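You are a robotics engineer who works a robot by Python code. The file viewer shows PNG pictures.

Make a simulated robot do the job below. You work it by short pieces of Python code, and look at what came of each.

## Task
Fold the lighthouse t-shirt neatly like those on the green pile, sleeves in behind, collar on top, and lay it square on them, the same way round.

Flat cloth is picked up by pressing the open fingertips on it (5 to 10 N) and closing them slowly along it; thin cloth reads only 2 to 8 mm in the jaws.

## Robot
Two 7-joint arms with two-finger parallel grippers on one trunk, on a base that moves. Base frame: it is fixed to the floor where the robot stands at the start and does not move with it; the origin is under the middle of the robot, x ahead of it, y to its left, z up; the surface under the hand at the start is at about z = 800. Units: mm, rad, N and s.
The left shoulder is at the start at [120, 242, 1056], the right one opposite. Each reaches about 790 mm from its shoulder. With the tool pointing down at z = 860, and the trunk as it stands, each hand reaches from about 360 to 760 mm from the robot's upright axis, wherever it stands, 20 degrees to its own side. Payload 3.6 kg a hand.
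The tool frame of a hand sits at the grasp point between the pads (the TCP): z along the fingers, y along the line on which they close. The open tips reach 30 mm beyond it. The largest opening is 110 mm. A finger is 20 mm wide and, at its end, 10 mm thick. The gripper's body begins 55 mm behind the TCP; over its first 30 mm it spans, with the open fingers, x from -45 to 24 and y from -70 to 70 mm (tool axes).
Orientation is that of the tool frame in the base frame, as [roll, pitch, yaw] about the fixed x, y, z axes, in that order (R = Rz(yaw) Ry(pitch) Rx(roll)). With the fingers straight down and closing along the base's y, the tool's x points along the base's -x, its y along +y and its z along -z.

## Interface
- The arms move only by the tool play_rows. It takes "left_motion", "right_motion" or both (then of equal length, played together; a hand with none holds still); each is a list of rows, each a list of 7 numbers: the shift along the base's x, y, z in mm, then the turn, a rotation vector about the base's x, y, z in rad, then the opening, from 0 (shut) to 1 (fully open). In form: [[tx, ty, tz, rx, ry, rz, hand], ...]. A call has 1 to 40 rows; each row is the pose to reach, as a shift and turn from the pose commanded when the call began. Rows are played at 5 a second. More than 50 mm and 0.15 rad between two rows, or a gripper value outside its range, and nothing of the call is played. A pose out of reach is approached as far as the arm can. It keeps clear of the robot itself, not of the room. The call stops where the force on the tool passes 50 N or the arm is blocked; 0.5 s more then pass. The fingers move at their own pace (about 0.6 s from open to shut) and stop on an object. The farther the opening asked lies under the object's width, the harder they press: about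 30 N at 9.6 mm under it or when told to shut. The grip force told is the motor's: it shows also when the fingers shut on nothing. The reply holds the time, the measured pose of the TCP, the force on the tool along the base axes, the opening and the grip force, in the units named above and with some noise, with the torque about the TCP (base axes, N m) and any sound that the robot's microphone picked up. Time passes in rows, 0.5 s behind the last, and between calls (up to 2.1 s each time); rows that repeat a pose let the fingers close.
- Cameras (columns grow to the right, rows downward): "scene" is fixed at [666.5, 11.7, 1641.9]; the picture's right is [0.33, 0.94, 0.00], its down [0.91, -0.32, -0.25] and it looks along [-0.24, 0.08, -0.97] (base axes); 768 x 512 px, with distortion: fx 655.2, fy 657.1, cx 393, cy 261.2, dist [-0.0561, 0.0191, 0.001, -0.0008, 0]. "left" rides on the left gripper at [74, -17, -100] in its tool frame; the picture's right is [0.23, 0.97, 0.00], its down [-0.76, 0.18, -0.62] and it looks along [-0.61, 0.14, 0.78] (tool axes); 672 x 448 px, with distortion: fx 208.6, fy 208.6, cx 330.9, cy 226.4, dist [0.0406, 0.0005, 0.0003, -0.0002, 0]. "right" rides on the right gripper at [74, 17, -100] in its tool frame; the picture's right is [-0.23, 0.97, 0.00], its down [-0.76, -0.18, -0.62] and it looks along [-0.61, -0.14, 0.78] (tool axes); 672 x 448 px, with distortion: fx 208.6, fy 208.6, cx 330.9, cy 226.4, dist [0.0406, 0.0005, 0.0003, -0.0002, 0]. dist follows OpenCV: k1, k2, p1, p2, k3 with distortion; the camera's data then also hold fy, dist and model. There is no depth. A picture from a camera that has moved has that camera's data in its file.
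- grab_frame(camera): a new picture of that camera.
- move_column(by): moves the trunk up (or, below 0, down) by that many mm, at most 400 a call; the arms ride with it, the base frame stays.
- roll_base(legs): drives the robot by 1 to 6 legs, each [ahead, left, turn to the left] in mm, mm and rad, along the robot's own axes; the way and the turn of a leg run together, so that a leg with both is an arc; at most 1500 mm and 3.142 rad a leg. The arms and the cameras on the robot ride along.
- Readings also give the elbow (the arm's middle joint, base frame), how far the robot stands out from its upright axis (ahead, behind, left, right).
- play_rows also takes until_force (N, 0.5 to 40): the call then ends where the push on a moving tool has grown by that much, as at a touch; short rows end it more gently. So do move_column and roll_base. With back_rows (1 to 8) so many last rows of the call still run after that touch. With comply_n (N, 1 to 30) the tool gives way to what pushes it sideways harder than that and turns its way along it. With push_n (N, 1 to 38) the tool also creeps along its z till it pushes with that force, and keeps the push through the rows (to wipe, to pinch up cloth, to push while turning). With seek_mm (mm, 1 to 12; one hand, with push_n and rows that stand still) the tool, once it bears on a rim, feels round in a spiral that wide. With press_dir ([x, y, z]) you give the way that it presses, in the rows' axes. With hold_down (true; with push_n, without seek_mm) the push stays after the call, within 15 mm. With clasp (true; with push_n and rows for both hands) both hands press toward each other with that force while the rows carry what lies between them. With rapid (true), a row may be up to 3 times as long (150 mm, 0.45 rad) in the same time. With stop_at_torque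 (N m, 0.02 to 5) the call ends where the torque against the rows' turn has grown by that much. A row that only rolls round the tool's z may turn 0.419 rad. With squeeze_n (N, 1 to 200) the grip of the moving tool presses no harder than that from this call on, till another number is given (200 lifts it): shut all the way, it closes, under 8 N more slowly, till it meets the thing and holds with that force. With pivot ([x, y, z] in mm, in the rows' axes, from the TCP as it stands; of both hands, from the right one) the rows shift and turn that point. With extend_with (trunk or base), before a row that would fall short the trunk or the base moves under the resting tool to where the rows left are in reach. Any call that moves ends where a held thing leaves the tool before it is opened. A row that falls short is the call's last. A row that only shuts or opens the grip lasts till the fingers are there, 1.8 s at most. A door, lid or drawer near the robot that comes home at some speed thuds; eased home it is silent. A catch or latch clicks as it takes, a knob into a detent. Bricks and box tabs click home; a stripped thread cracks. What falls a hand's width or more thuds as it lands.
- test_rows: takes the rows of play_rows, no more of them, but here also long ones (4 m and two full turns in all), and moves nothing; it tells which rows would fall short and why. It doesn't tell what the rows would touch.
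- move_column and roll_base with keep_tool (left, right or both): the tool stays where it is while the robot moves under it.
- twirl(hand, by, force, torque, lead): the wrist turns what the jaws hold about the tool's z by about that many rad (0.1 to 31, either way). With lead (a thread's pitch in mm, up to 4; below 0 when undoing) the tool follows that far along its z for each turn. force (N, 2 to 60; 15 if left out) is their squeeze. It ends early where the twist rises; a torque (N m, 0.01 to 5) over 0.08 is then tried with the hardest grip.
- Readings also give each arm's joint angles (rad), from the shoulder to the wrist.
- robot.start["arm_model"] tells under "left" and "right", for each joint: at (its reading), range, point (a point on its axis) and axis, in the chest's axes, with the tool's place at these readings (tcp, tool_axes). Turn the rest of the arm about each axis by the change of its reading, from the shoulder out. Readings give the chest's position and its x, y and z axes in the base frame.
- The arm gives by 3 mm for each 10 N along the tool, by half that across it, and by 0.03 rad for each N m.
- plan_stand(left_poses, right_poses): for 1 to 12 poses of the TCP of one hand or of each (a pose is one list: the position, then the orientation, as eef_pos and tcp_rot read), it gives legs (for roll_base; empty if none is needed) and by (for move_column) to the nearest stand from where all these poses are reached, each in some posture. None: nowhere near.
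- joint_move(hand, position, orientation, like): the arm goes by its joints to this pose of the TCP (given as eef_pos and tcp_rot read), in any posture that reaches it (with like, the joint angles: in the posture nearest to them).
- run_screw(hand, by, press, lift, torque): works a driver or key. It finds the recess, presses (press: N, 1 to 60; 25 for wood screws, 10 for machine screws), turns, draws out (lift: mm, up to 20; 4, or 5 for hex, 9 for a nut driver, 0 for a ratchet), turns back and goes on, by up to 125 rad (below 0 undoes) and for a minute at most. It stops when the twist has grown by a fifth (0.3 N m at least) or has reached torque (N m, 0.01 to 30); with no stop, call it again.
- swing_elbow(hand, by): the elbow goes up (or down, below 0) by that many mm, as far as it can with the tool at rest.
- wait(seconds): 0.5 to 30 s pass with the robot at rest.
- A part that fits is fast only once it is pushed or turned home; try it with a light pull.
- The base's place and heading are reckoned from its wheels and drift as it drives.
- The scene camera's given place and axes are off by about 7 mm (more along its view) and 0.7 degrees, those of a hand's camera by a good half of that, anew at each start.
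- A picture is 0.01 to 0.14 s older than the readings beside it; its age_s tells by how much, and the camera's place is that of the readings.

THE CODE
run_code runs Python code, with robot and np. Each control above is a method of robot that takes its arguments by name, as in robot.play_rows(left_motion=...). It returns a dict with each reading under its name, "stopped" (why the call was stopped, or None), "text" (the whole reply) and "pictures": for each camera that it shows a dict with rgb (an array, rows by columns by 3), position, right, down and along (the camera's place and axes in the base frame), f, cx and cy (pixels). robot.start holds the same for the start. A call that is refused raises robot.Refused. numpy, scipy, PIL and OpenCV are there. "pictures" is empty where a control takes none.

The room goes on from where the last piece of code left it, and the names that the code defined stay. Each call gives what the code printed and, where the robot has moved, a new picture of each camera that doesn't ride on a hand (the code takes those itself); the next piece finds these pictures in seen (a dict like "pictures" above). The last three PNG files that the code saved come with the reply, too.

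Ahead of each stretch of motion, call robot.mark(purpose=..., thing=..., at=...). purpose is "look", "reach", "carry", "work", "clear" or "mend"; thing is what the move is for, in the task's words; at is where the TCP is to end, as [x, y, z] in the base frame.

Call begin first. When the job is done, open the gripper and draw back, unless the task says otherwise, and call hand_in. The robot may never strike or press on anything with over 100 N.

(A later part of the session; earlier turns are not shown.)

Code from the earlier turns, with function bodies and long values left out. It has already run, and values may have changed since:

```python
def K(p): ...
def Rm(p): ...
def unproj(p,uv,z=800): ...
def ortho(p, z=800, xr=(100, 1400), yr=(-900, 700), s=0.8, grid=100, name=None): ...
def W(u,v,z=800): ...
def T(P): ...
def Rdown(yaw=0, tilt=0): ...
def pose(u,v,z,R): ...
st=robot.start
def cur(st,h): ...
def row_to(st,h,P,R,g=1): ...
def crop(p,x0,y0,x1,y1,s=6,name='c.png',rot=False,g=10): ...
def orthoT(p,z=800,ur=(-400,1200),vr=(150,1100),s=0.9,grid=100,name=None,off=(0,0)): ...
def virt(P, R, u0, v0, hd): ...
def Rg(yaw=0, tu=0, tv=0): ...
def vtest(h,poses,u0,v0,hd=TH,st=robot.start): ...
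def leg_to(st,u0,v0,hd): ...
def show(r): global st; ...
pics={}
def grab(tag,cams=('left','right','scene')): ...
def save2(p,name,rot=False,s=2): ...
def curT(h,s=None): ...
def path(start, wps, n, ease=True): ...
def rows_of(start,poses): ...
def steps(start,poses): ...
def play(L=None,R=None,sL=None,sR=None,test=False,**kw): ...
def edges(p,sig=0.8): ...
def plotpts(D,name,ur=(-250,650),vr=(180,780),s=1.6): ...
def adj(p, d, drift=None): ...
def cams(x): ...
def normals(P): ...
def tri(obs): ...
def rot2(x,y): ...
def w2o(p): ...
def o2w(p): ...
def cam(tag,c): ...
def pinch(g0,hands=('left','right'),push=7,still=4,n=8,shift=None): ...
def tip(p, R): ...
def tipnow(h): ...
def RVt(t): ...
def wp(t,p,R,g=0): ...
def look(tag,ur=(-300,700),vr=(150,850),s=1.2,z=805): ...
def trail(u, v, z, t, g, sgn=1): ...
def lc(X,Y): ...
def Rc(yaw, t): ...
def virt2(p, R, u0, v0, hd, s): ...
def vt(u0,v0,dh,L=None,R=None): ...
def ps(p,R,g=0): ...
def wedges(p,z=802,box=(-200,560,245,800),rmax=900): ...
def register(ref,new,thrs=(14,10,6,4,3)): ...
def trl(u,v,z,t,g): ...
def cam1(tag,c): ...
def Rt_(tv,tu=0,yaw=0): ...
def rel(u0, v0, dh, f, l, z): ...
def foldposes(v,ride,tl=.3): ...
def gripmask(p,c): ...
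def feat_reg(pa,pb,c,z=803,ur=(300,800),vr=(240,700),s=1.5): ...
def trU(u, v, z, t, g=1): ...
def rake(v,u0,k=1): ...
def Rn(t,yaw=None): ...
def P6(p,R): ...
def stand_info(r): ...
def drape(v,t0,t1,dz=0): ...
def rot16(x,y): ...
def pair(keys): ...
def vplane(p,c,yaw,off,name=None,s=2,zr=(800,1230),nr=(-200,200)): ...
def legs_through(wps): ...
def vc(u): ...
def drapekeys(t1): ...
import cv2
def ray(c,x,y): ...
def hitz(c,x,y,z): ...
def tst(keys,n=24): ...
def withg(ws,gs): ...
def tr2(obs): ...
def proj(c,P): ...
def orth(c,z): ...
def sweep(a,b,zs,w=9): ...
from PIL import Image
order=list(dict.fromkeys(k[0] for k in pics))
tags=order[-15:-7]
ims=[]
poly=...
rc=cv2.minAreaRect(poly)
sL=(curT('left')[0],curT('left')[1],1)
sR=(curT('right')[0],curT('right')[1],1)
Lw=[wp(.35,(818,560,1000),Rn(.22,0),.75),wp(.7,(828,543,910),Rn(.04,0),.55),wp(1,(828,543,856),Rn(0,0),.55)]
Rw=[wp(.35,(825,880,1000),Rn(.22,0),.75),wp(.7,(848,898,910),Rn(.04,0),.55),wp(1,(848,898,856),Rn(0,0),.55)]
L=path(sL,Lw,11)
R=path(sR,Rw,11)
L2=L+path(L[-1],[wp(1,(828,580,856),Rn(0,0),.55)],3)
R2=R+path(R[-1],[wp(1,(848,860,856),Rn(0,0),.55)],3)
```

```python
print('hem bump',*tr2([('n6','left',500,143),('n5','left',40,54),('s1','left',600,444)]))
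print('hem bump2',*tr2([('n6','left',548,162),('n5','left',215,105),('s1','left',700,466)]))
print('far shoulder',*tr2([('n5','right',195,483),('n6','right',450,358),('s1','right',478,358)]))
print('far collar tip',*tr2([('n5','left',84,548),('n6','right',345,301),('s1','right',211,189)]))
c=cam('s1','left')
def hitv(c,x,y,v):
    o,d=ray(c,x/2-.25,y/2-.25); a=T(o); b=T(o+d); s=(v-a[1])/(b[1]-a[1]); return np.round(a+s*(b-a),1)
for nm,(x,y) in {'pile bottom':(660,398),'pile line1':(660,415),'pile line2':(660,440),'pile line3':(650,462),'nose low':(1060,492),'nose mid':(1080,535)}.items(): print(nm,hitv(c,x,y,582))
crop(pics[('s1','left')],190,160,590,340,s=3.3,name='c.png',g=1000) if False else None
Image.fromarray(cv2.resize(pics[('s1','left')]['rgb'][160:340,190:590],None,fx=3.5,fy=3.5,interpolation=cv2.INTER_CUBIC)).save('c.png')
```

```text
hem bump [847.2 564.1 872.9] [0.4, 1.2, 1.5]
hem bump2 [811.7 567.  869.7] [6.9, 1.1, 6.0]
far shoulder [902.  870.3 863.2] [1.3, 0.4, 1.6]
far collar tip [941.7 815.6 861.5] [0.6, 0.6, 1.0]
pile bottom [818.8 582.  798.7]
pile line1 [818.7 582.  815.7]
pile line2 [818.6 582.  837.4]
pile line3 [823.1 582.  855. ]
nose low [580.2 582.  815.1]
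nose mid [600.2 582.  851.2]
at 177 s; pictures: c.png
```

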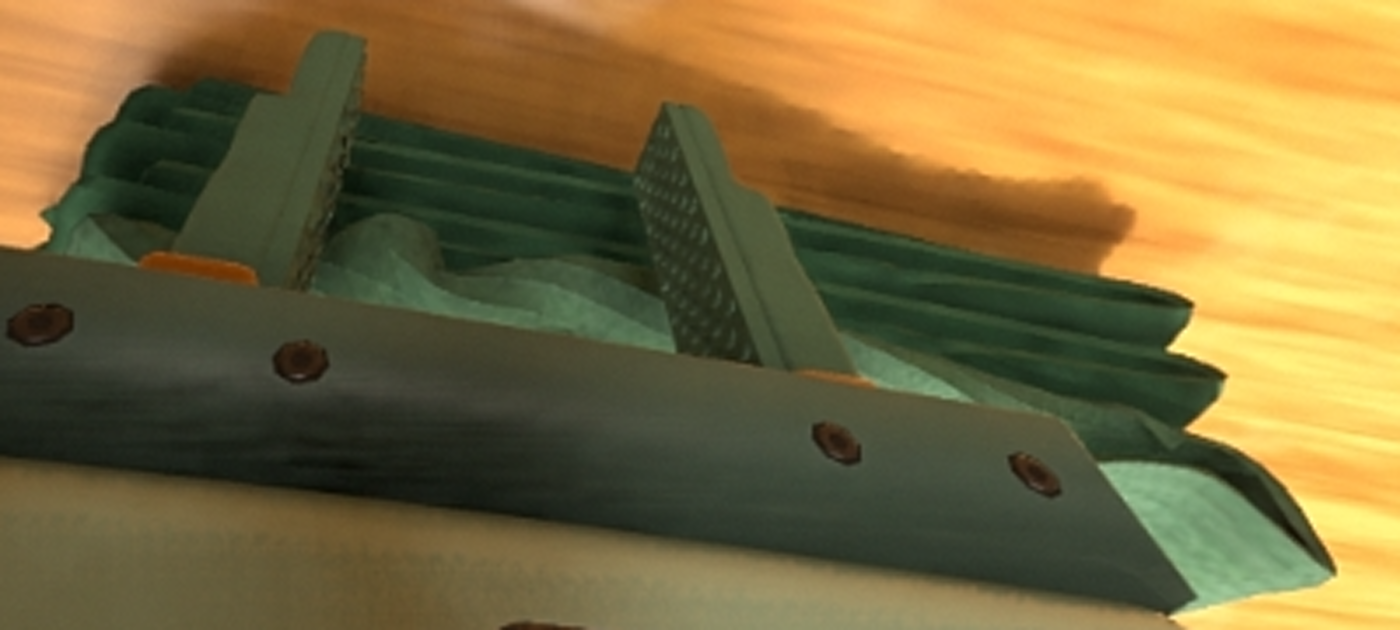

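```python
robot.mark(purpose='work',thing='square the sides of the folded lighthouse t-shirt with the pile',at=[float(x) for x in w2o(W(822,577,887))])
sL=(curT('left')[0],curT('left')[1],.55); sR=(curT('right')[0],curT('right')[1],.55)
L=path(sL,[wp(.3,(822,552,857),Rn(0,0),.5),wp(1,(822,577,857),Rn(0,0),.5)],8); R=path(sR,[wp(1,(850,863,856),Rn(0,0),.55)],8)
r=play(L,R,sL,sR,until_force=6)
print(tipnow('left'),tipnow('right'))
grab('s2')
save2(pics[('s2','left')],'l.png',False,2); save2(pics[('s2','right')],'r.png',False,2)
for h in('left','right'): print(h,np.round(T(cam('s2',h)['position'])))
```

```text
L steps (np.float64(5.7), 0.003)
R steps (np.float64(5.3), 0.002)
test: every row is in reach
t 179.5 stopped stopped in row 8 (right hand): the force on the tool changed by as much as was asked; the commanded pose now lies on the row's line, as far along as the tool got base uv [1429.9  729.7] hd 89.2 chest [1328.  733. 1063.]
left [852.7 585.8 886.9] F [0.2 0.8 0.7] w 54.9 gf 0.1 q [1.649, 0.531, -1.21, 1.583, 2.231, -2.293, 0.281]
right [882.7 883.3 885.7] F [-0.5  0.2  0.2] w 60.0 gf 0.0 q [2.004, 0.581, -1.716, 1.7, -2.014, 1.796, -1.04]
["left joints allow a turn about the tool's z of: [3.665, -3.491]", "right joints allow a turn about the tool's z of: [4.538, -1.92]", 'stops so far: 1', "stopped in row 8 (right hand): the force on the tool changed by as much as was asked; the commanded pose now lies on the row's line, as far along as the tool got"]
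[819.1923428  571.67232221 856.90054527] [849.35413705 868.83449519 855.70038027]
left [838. 494. 992.]
right [833. 798. 986.]
at 179 s; pictures: scene, l.png, r.png
```

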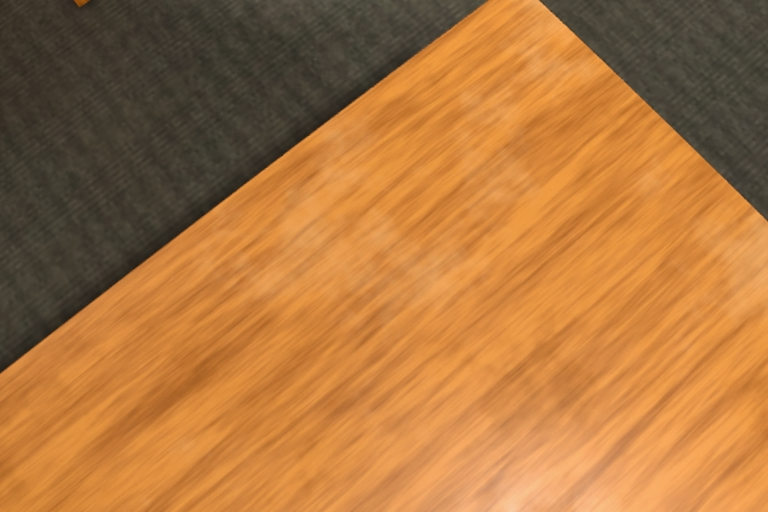

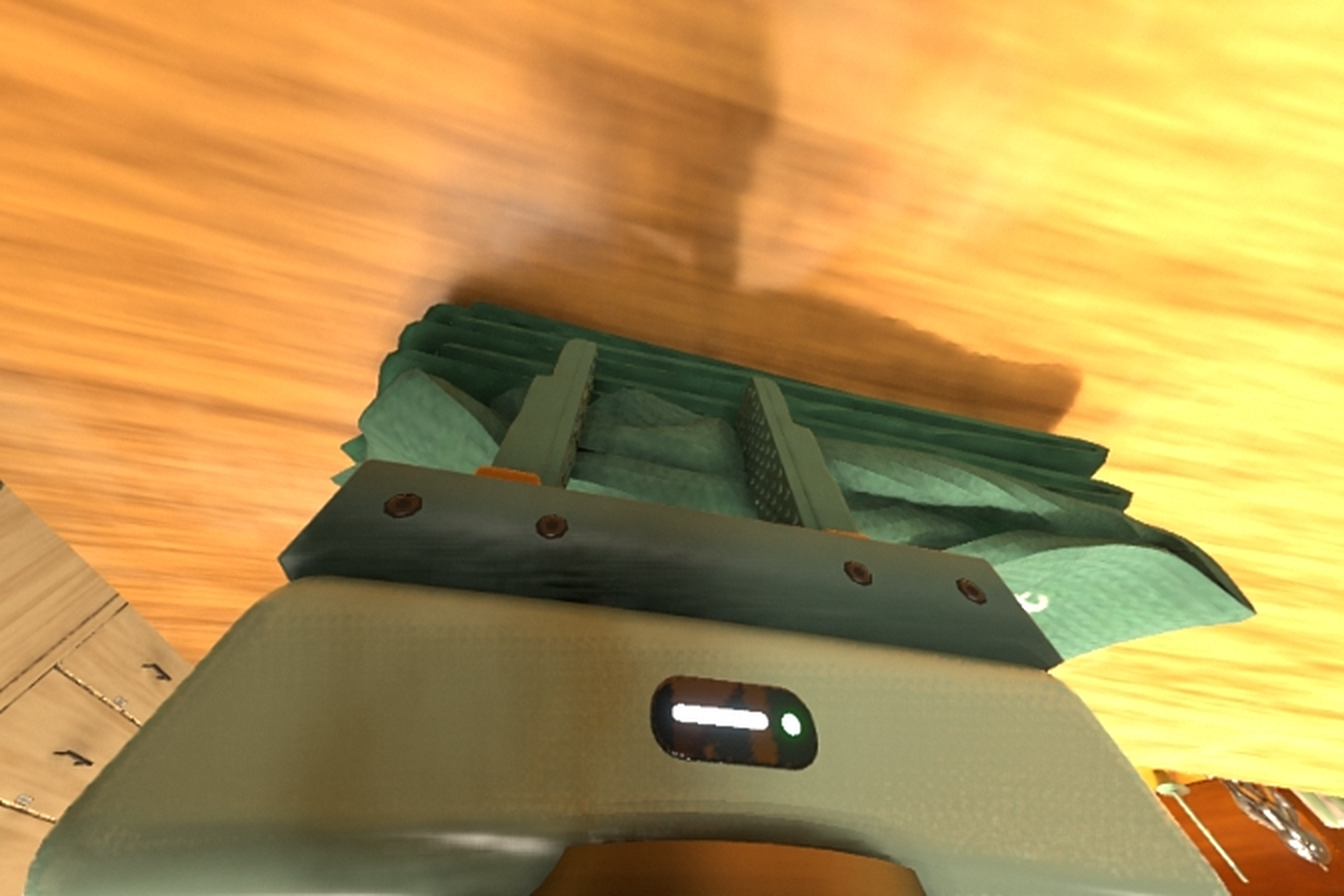

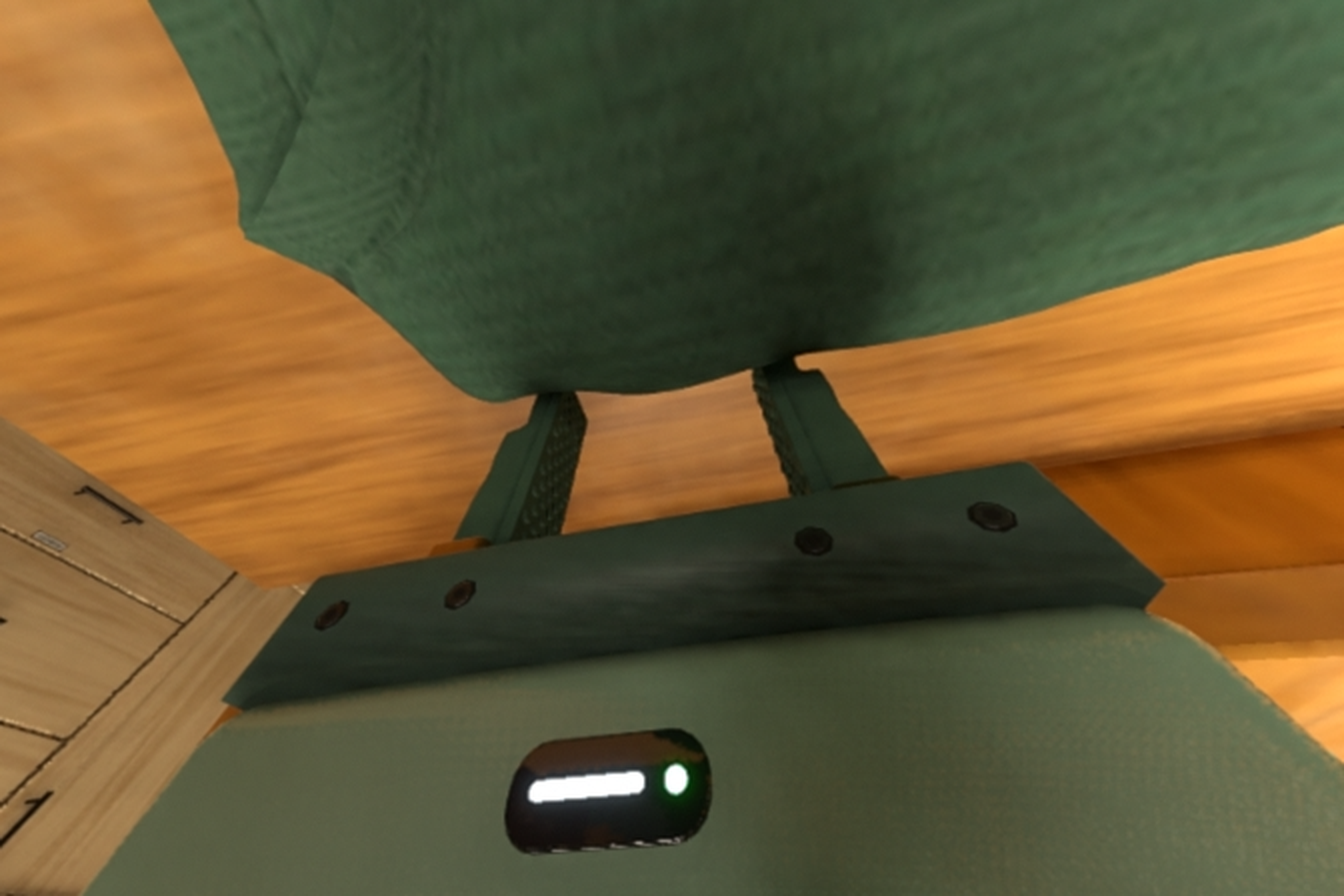

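```python
grab('s3')
print(tipnow('left'),tipnow('right'))
for tag in('s1','s3'):
    a=orthoT(cam(tag,'right'),z=863,ur=(680,1000),vr=(760,920),s=3.5,grid=20,name=f'{tag}r.png')
A=np.array(Image.open('s1r.png')); B=np.array(Image.open('s3r.png')); Image.fromarray(np.vstack([A,B])).save('m1.png')
for tag in('s1','s3'):
    a=orthoT(cam(tag,'left'),z=800,ur=(500,1000),vr=(540,720),s=2.6,grid=20,name=f'{tag}l.png')
A=np.array(Image.open('s1l.png')); B=np.array(Image.open('s3l.png')); Image.fromarray(np.vstack([A,B])).save('m2.png')
Image.fromarray(cv2.resize(pics[('s3','left')]['rgb'][140:340,150:640],None,fx=3,fy=3,interpolation=cv2.INTER_CUBIC)).save('c.png')
Image.open('m1.png').save('m1.png'); Image.open('m2.png').save('m2.png')
```

```text
[819.1923428  571.67232221 856.90054527] [849.35413705 868.83449519 855.70038027]
Traceback (most recent call last):
  File "code87", line 4, in <module>
    a=orthoT(cam(tag,'right'),z=863,ur=(680,1000),vr=(760,920),s=3.5,grid=20,name=f'{tag}r.png')
  File "code5", line 18, in orthoT
    uv=proj(p,P).astype(np.float32)
       ^^^^^^^^^^^^^^^^
AttributeError: 'tuple' object has no attribute 'astype'
at 179 s; pictures: none, as the robot has not moved
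```

```python
proj_t=proj
def proj(c,P):
    x,y=proj_t(c,P); dz=(np.asarray(P,float)-np.array(c['position']))@np.array(c['along'])
    out=np.stack([x,y],-1); out[dz<=1]=-1000
    return out
for tag in('s1','s3'):
    a=orthoT(cam(tag,'right'),z=863,ur=(680,1000),vr=(760,920),s=3.5,grid=20,name=f'{tag}r.png')
    a=orthoT(cam(tag,'left'),z=800,ur=(500,1000),vr=(540,720),s=2.6,grid=20,name=f'{tag}l.png')
A=np.array(Image.open('s1r.png')); B=np.array(Image.open('s3r.png')); Image.fromarray(np.vstack([A,B])).save('m1.png')
A=np.array(Image.open('s1l.png')); B=np.array(Image.open('s3l.png')); Image.fromarray(np.vstack([A,B])).save('m2.png')
Image.fromarray(cv2.resize(pics[('s3','left')]['rgb'][140:340,150:640],None,fx=3,fy=3,interpolation=cv2.INTER_CUBIC)).save('c.png')
```

```text
at 179 s; pictures: m1.png, m2.png, c.png
```

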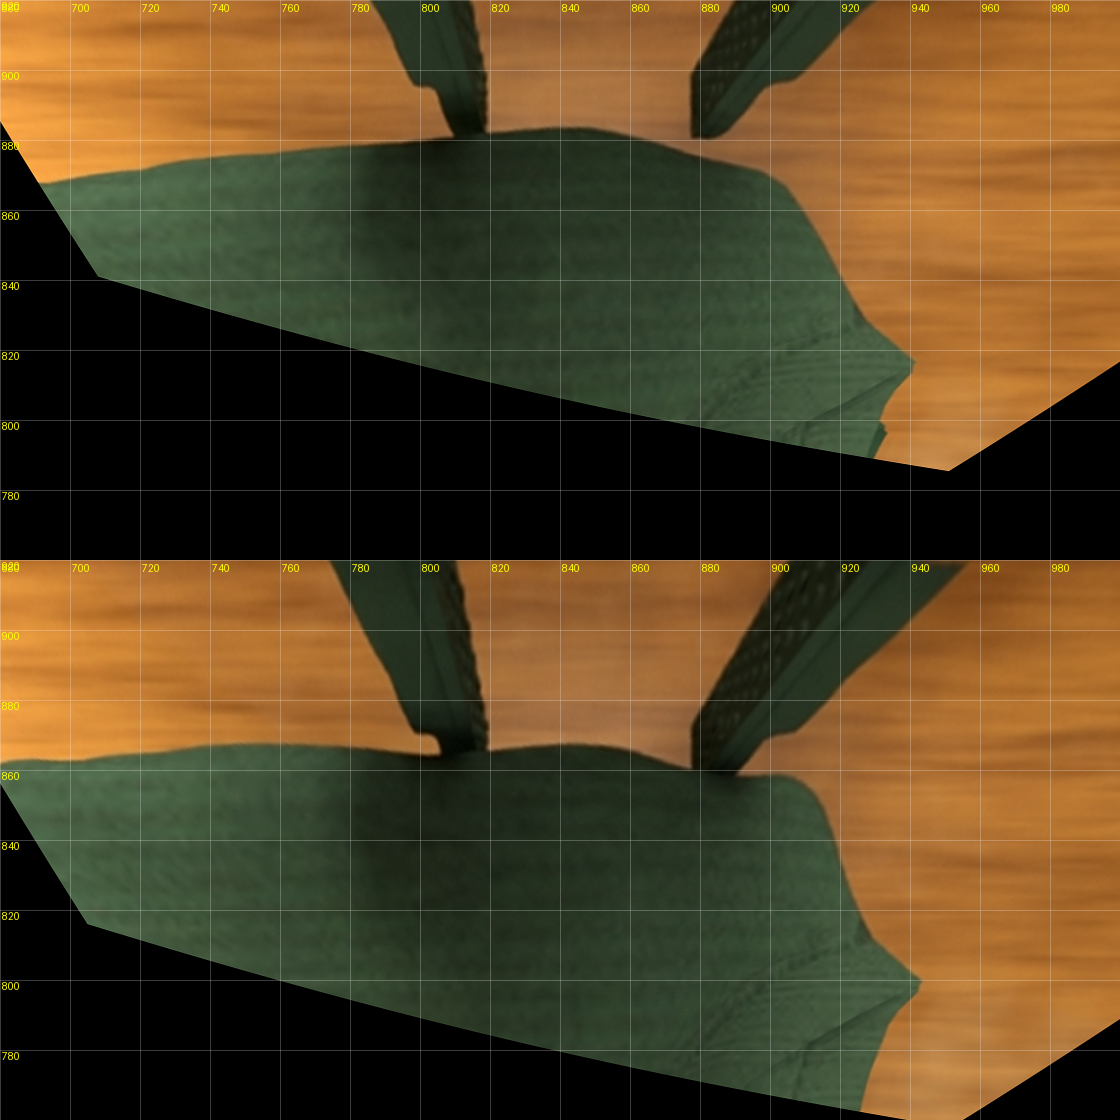

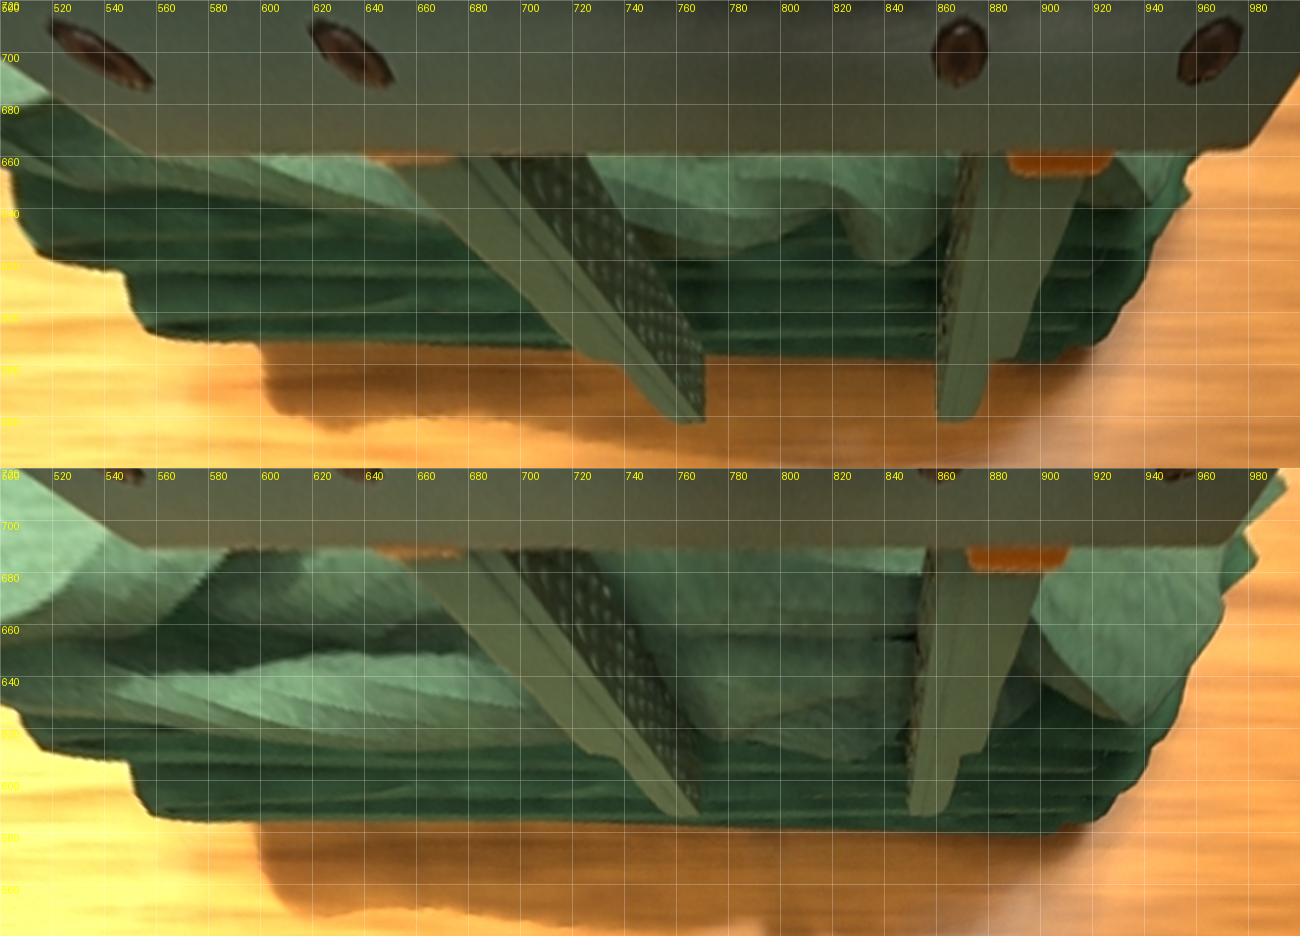

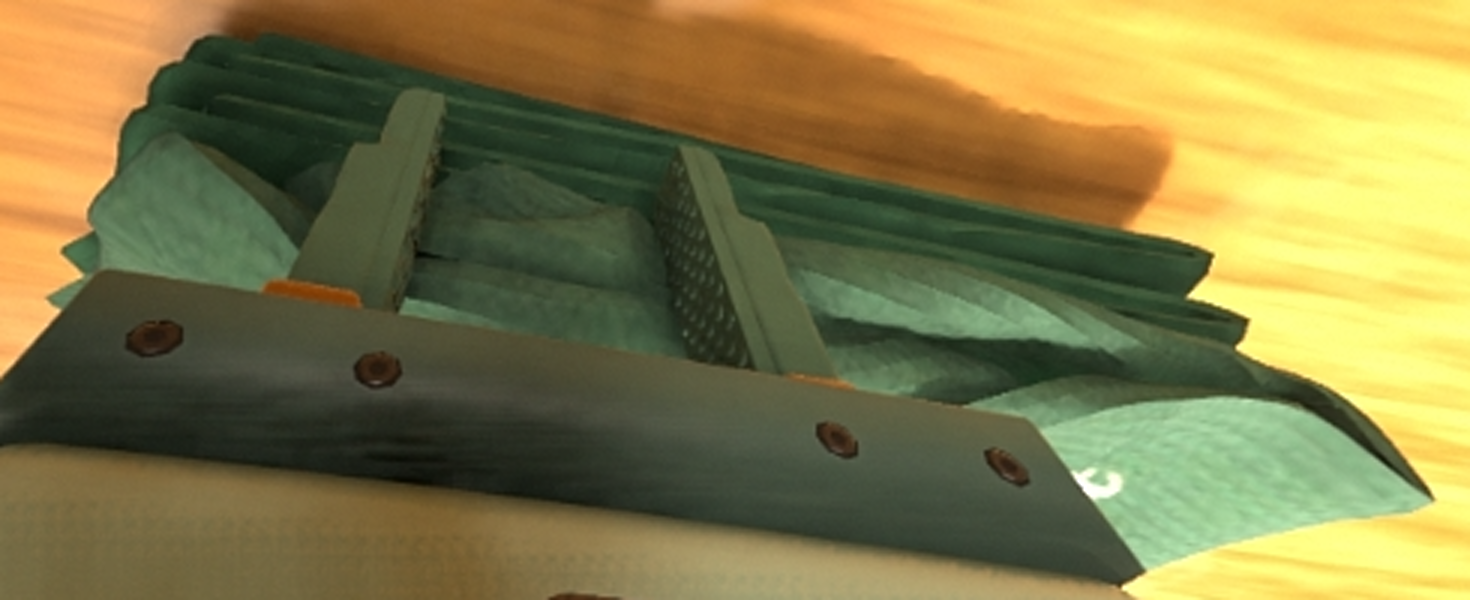

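```python
robot.mark(purpose='clear',thing='folded lighthouse t-shirt on the green pile',at=[float(x) for x in w2o(W(830,575,1030))])
sL=(curT('left')[0],curT('left')[1],.5); sR=(curT('right')[0],curT('right')[1],.55)
Lw=[wp(.25,(819,553,860),Rn(0,0),.5),wp(.55,(820,548,910),Rn(0.04,0),.6),wp(1,(815,575,1000),Rn(.2,0),1)]
Rw=[wp(.25,(849,888,859),Rn(0,0),.55),wp(.55,(845,890,910),Rn(0.04,0),.65),wp(1,(815,850,1000),Rn(.2,0),1)]
L=path(sL,Lw,10); R=path(sR,Rw,10)
r=play(L,R,sL,sR)
print(tipnow('left'),tipnow('right'))
grab('s4')
save2(pics[('s4','left')],'l.png',False,2)
orthoT(cam('s4','right'),z=875,ur=(540,1000),vr=(700,920),s=2.6,grid=20,name='o1.png')
orthoT(cam('s4','left'),z=870,ur=(540,1000),vr=(520,800),s=2.6,grid=20,name='o3.png')
for h in('left','right'): print(h,np.round(T(cam('s4',h)['position'])))
```

```text
L steps (np.float64(26.2), 0.043)
R steps (np.float64(26.7), 0.043)
test: every row is in reach
t 182.5 stopped None base uv [1430.   729.6] hd 89.2 chest [1330.  735. 1064.]
left [ 857.2  590.9 1028.4] F [ 0.1 -0.3  0.1] w 110.0 gf 0.0 q [1.977, 0.543, -1.243, 1.648, 2.419, -2.382, 0.421]
right [ 855.6  864.4 1030.2] F [ 0.5 -0.2  0. ] w 110.2 gf 0.1 q [2.276, 0.499, -1.662, 1.59, -2.0, 1.929, -1.126]
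["left joints allow a turn about the tool's z of: [3.665, -3.491]", "right joints allow a turn about the tool's z of: [4.538, -1.92]", 'stops so far: 1']
[817.63054635 576.53167246 999.00776743] [ 816.30933469  850.20493699 1000.79570961]
left [ 864.  500. 1128.]
right [ 826.  779. 1129.]
at 183 s; pictures: scene, l.png, o1.png, o3.png
```

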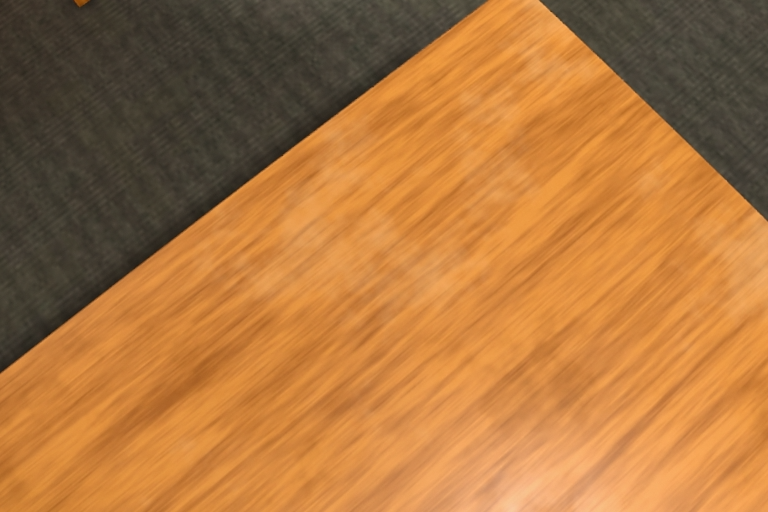

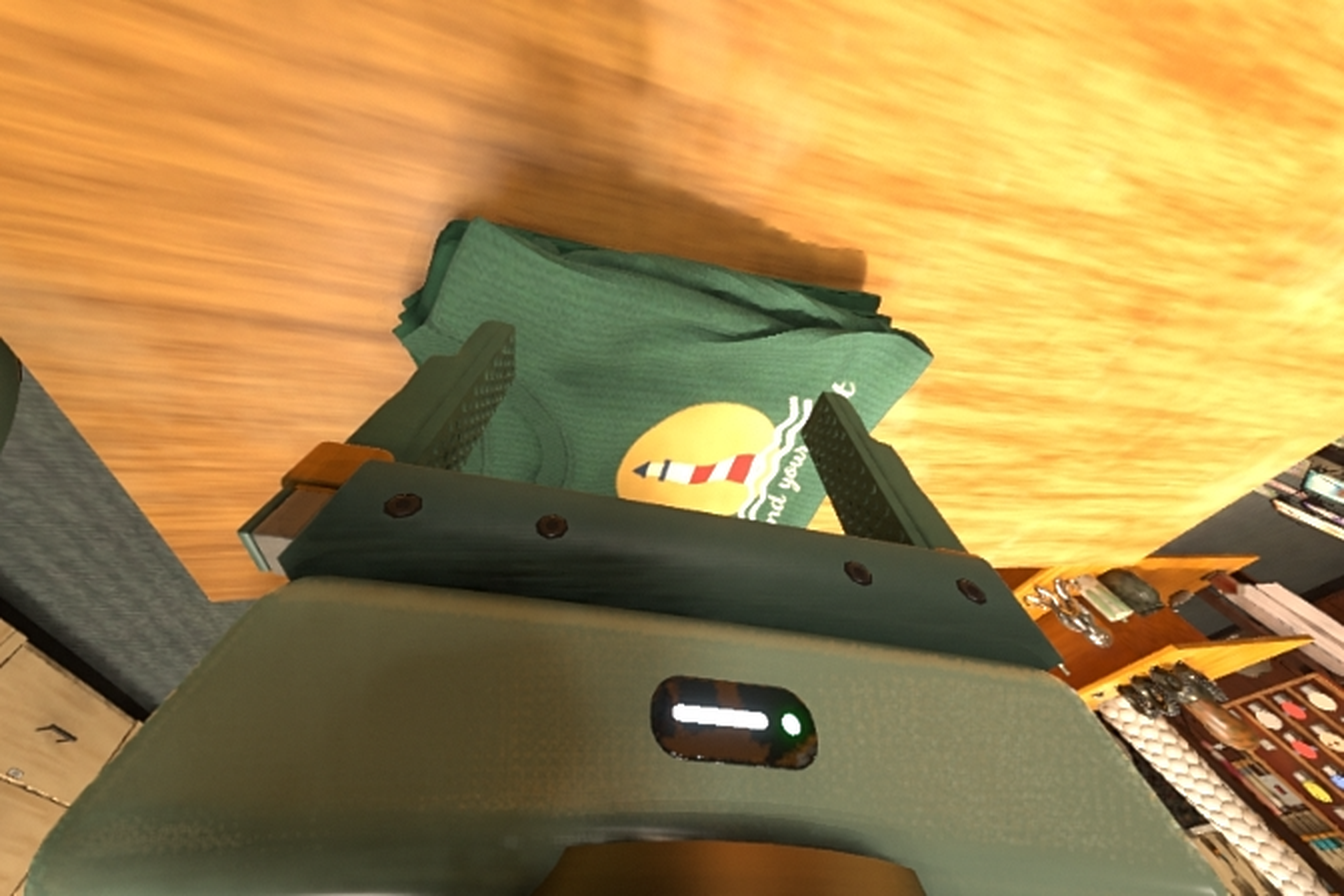

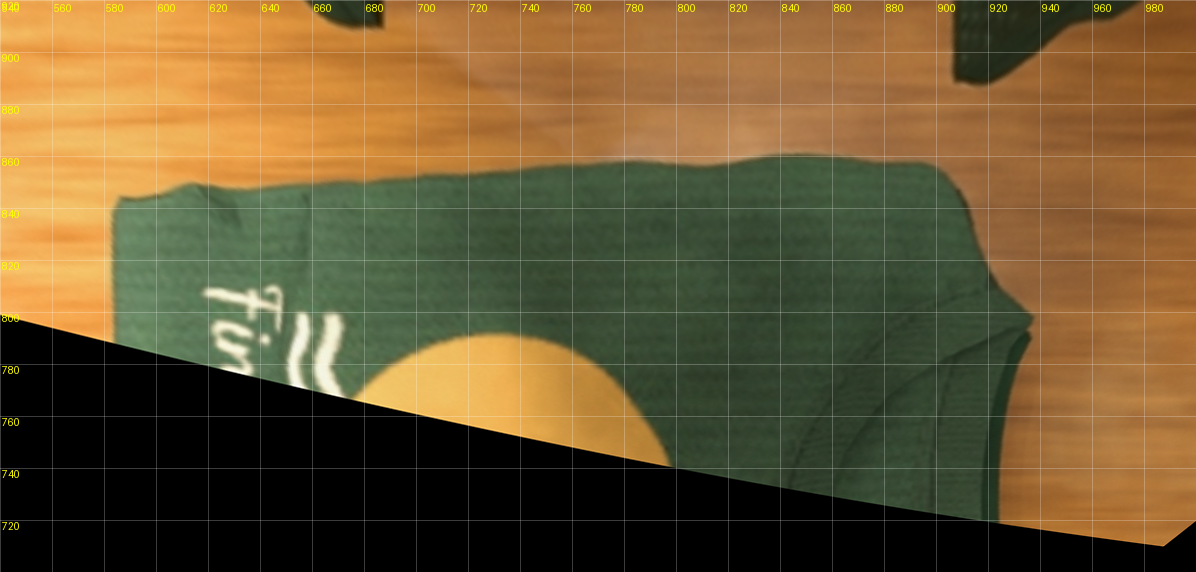

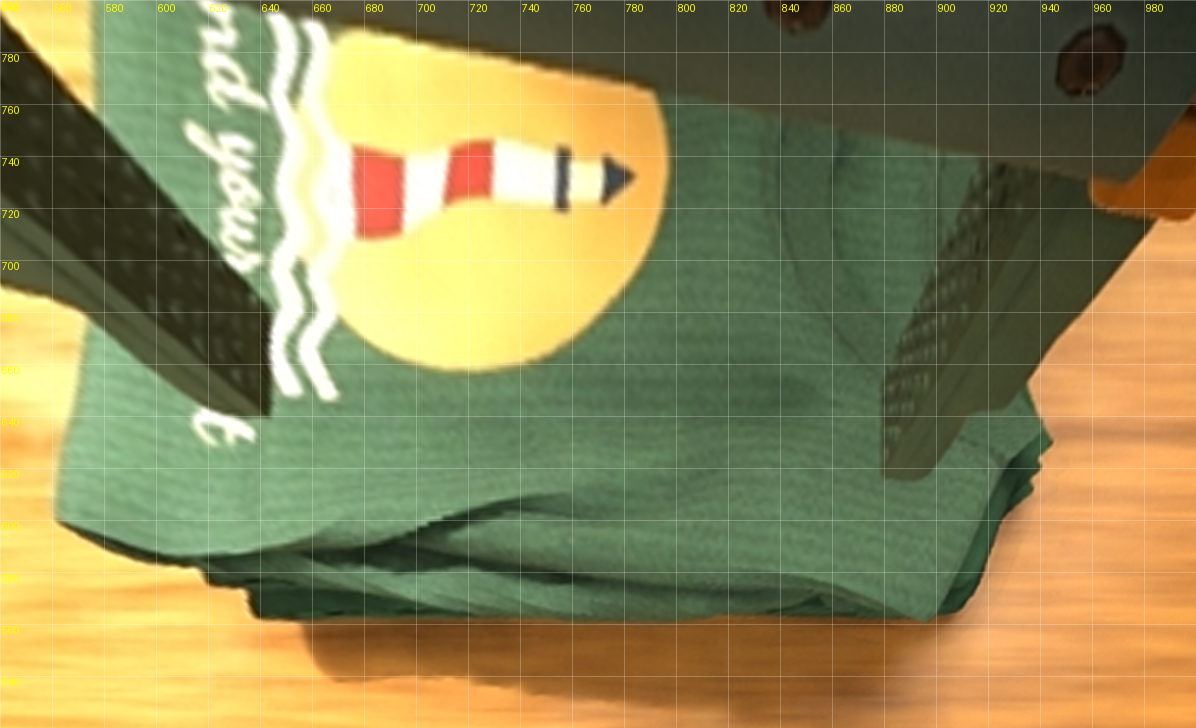

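```python
robot.mark(purpose='reach',thing='near side edge of the folded lighthouse t-shirt',at=[float(x) for x in w2o(W(830,541,892))])
sL=(curT('left')[0],curT('left')[1],1); sR=(curT('right')[0],curT('right')[1],1)
Lw=[wp(.6,(828,543,915),Rn(.04,0),.92),wp(1,(830,541,862),Rn(0,0),.9)]
Rw=[wp(.6,(835,882,915),Rn(.04,0),.8),wp(1,(838,880,862),Rn(0,0),.75)]
L=path(sL,Lw,7); R=path(sR,Rw,7)
r=play(L,R,sL,sR)
print(tipnow('left'),tipnow('right'))
grab('s5')
save2(pics[('s5','right')],'r.png',False,2)
Image.fromarray(cv2.resize(pics[('s5','left')]['rgb'][140:340,150:640],None,fx=3,fy=3,interpolation=cv2.INTER_CUBIC)).save('c.png')
Image.fromarray(cv2.resize(pics[('s4','left')]['rgb'][90:220,180:480],None,fx=5,fy=5,interpolation=cv2.INTER_CUBIC)).save('c2.png')
```

```text
L steps (np.float64(25.8), 0.049)
R steps (np.float64(26.3), 0.048)
test: every row is in reach
t 185.3 stopped None base uv [1430.   729.6] hd 89.2 chest [1329.  733. 1062.]
left [861.5 553.7 890.9] F [0.1 0.8 0.2] w 98.8 gf 0.1 q [1.658, 0.63, -1.215, 1.656, 2.26, -2.286, 0.258]
right [869.9 894.4 891.1] F [ 0.6 -0.4 -0.6] w 83.0 gf 0.1 q [2.03, 0.586, -1.733, 1.658, -2.0, 1.801, -1.086]
["left joints allow a turn about the tool's z of: [3.665, -3.491]", "right joints allow a turn about the tool's z of: [4.538, -1.92]", 'stops so far: 1']
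[827.87481568 539.52155143 860.90023583] [836.50563416 880.11982927 861.10016083]
at 185 s; pictures: scene, r.png, c.png, c2.png
```

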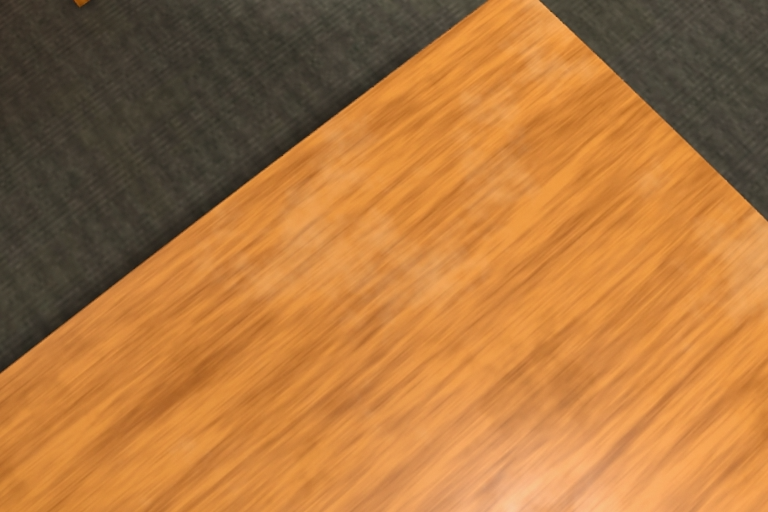

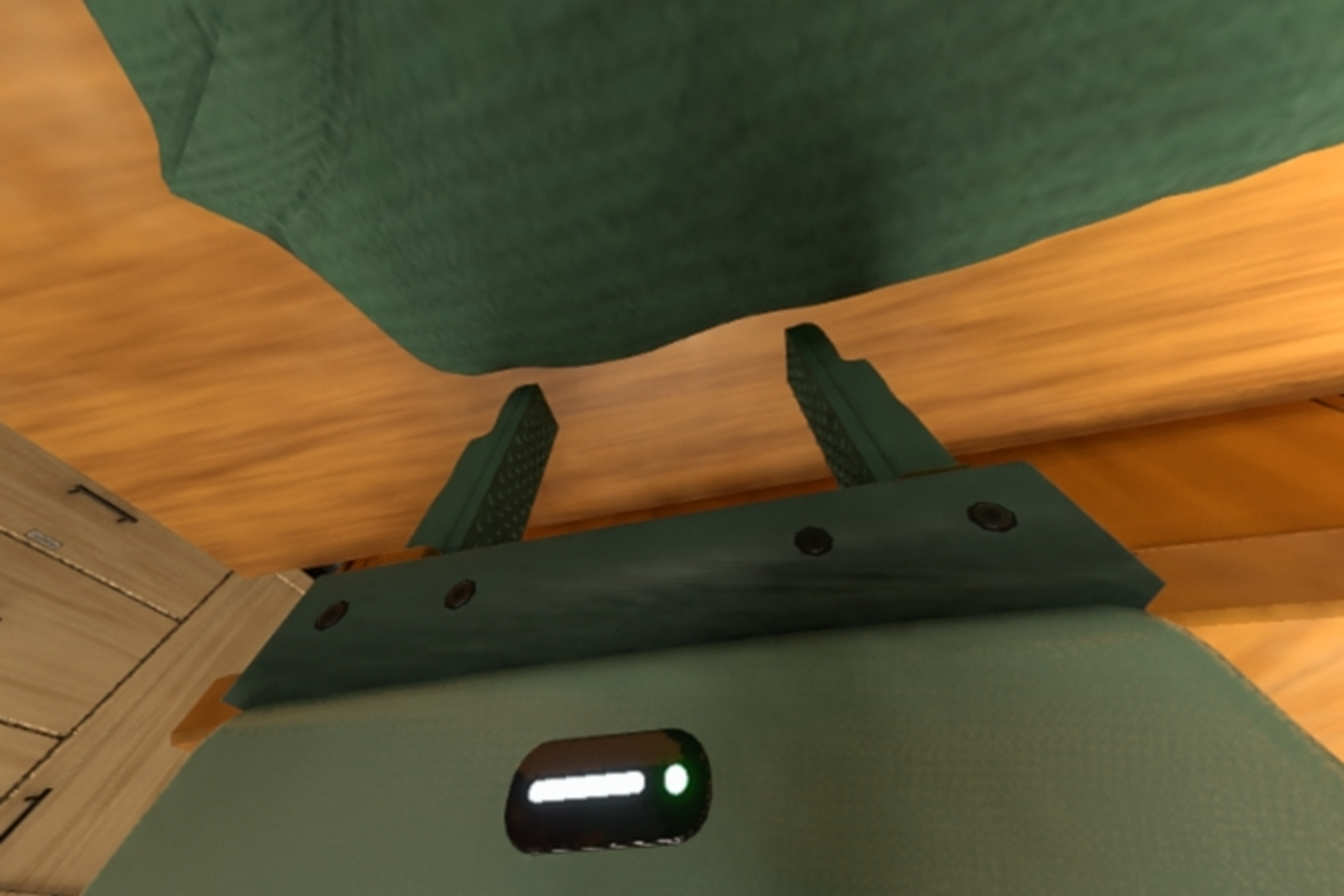

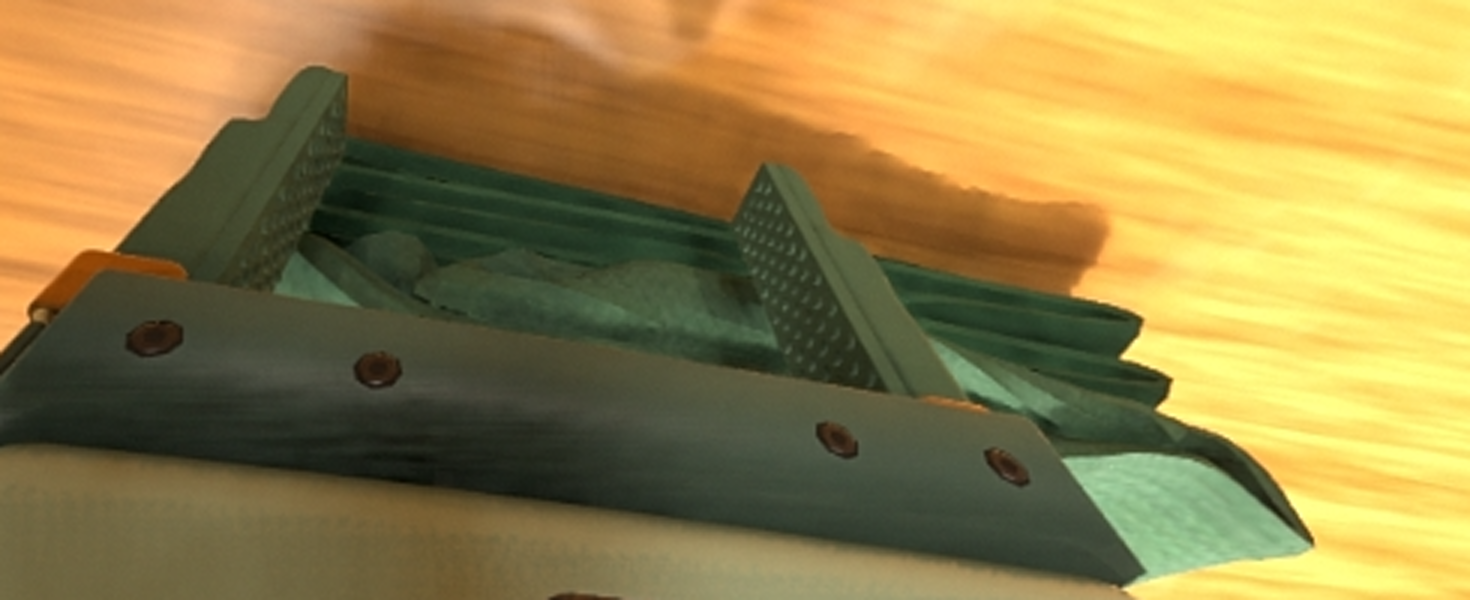

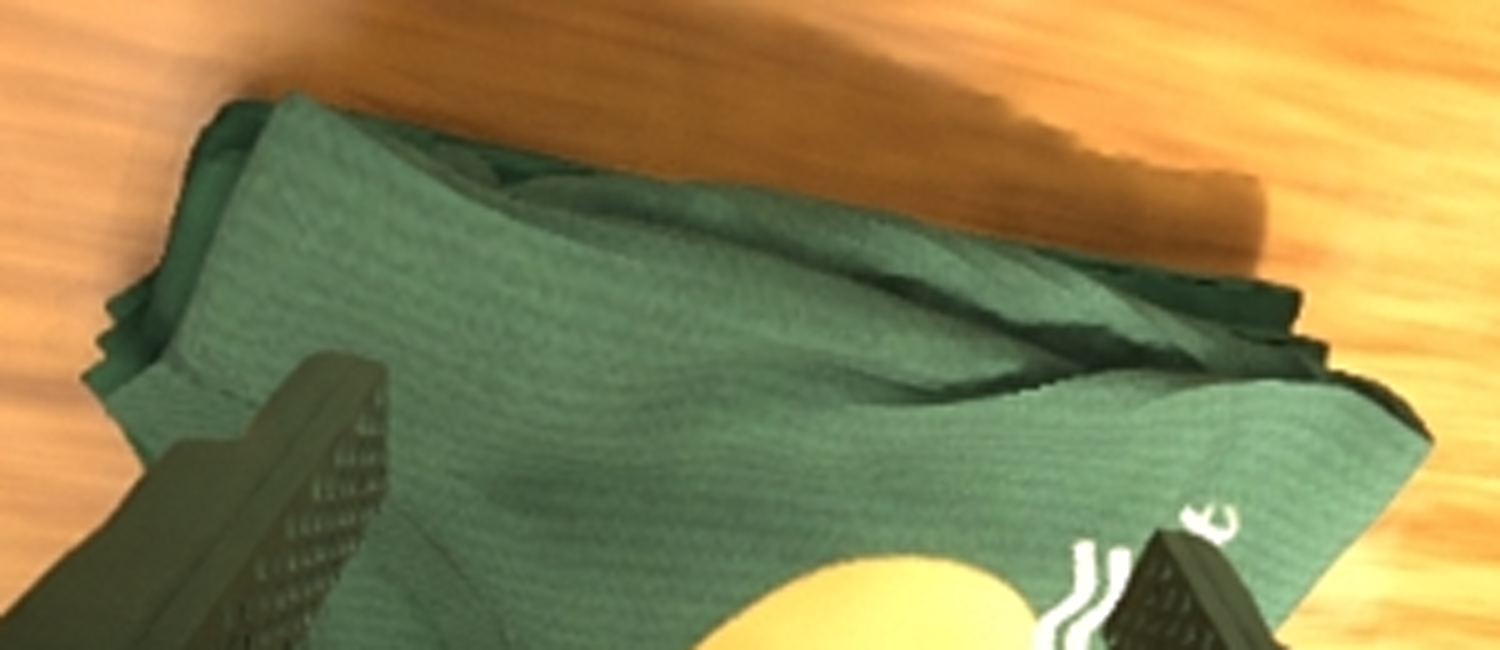

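```python
c4=lambda x,y:(2*(180+x/5),2*(90+y/5)); c5=lambda x,y:(2*(150+x/3),2*(140+y/3))
print('near shoulder',*tr2([('s4','left',*c4(297,92)),('s5','left',*c5(303,236))]))
print('hem bump',*tr2([('s4','left',*c4(460,150)),('s5','left',*c5(390,232))]))
print('hem mid',*tr2([('s4','left',*c4(760,187)),('s5','left',*c5(650,260))]))
print('nose near',*tr2([('s4','left',*c4(1433,440)),('s5','left',*c5(1313,543))]))
print('pile nose low',*tr2([('s4','left',*c4(1300,292)),('s5','left',*c5(1142,320))]))
print('pile nose mid',*tr2([('s4','left',*c4(1328,347)),('s5','left',*c5(1171,380))]))
```

```text
near shoulder [888.6 560.5 878.1] [6.4, 6.4]
hem bump [864.1 566.6 865.2] [0.4, 0.4]
hem mid [794.  563.2 861.1] [0.2, 0.2]
nose near [600.4 587.  902.3] [0.5, 0.5]
pile nose low [604.6 572.2 830.9] [0.4, 0.4]
pile nose mid [599.9 582.2 849. ] [0.4, 0.4]
at 185 s; pictures: none, as the robot has not moved
```

```python
robot.mark(purpose='work',thing='tuck the near side of the folded lighthouse t-shirt flush with the pile',at=[float(x) for x in w2o(W(831,587,891))])
sL=(curT('left')[0],curT('left')[1],.9); sR=(curT('right')[0],curT('right')[1],.75)
L=path(sL,[wp(1,(831,588,860.5),Rn(0,0),.9)],10); R=path(sR,[wp(1,(837,875,861),Rn(0,0),.75)],10)
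r=play(L,R,sL,sR,until_force=4)
print(tipnow('left'),tipnow('right'))
grab('s6')
save2(pics[('s6','right')],'r.png',False,2)
Image.fromarray(cv2.resize(pics[('s6','left')]['rgb'][120:340,130:660],None,fx=2.8,fy=2.8,interpolation=cv2.INTER_CUBIC)).save('c.png')
orthoT(cam('s6','right'),z=863,ur=(680,1000),vr=(760,920),s=3.5,grid=20,name='o1.png')
```

```text
L steps (np.float64(6.2), 0.001)
R steps (np.float64(0.6), 0.001)
test: every row is in reach
t 187.8 stopped stopped in row 9 (left hand): the force on the tool changed by as much as was asked; the commanded pose now lies on the row's line, as far along as the tool got base uv [1429.9  729.7] hd 89.2 chest [1329.  734. 1064.]
left [864.  591.9 891.3] F [-0.4 -0.5  0.1] w 98.8 gf 0.1 q [1.676, 0.534, -1.239, 1.627, 2.262, -2.295, 0.332]
right [869.2 891.6 890.5] F [ 0.  -1.1 -0.4] w 83.0 gf 0.0 q [2.026, 0.572, -1.735, 1.648, -1.998, 1.799, -1.091]
["left joints allow a turn about the tool's z of: [3.665, -3.491]", "right joints allow a turn about the tool's z of: [4.538, -1.92]", 'stops so far: 1', "stopped in row 9 (left hand): the force on the tool changed by as much as was asked; the commanded pose now lies on the row's line, as far along as the tool got"]
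[830.44447531 577.52817975 861.30014027] [835.74003808 877.40083303 860.50025361]
at 188 s; pictures: scene, r.png, c.png, o1.png
```

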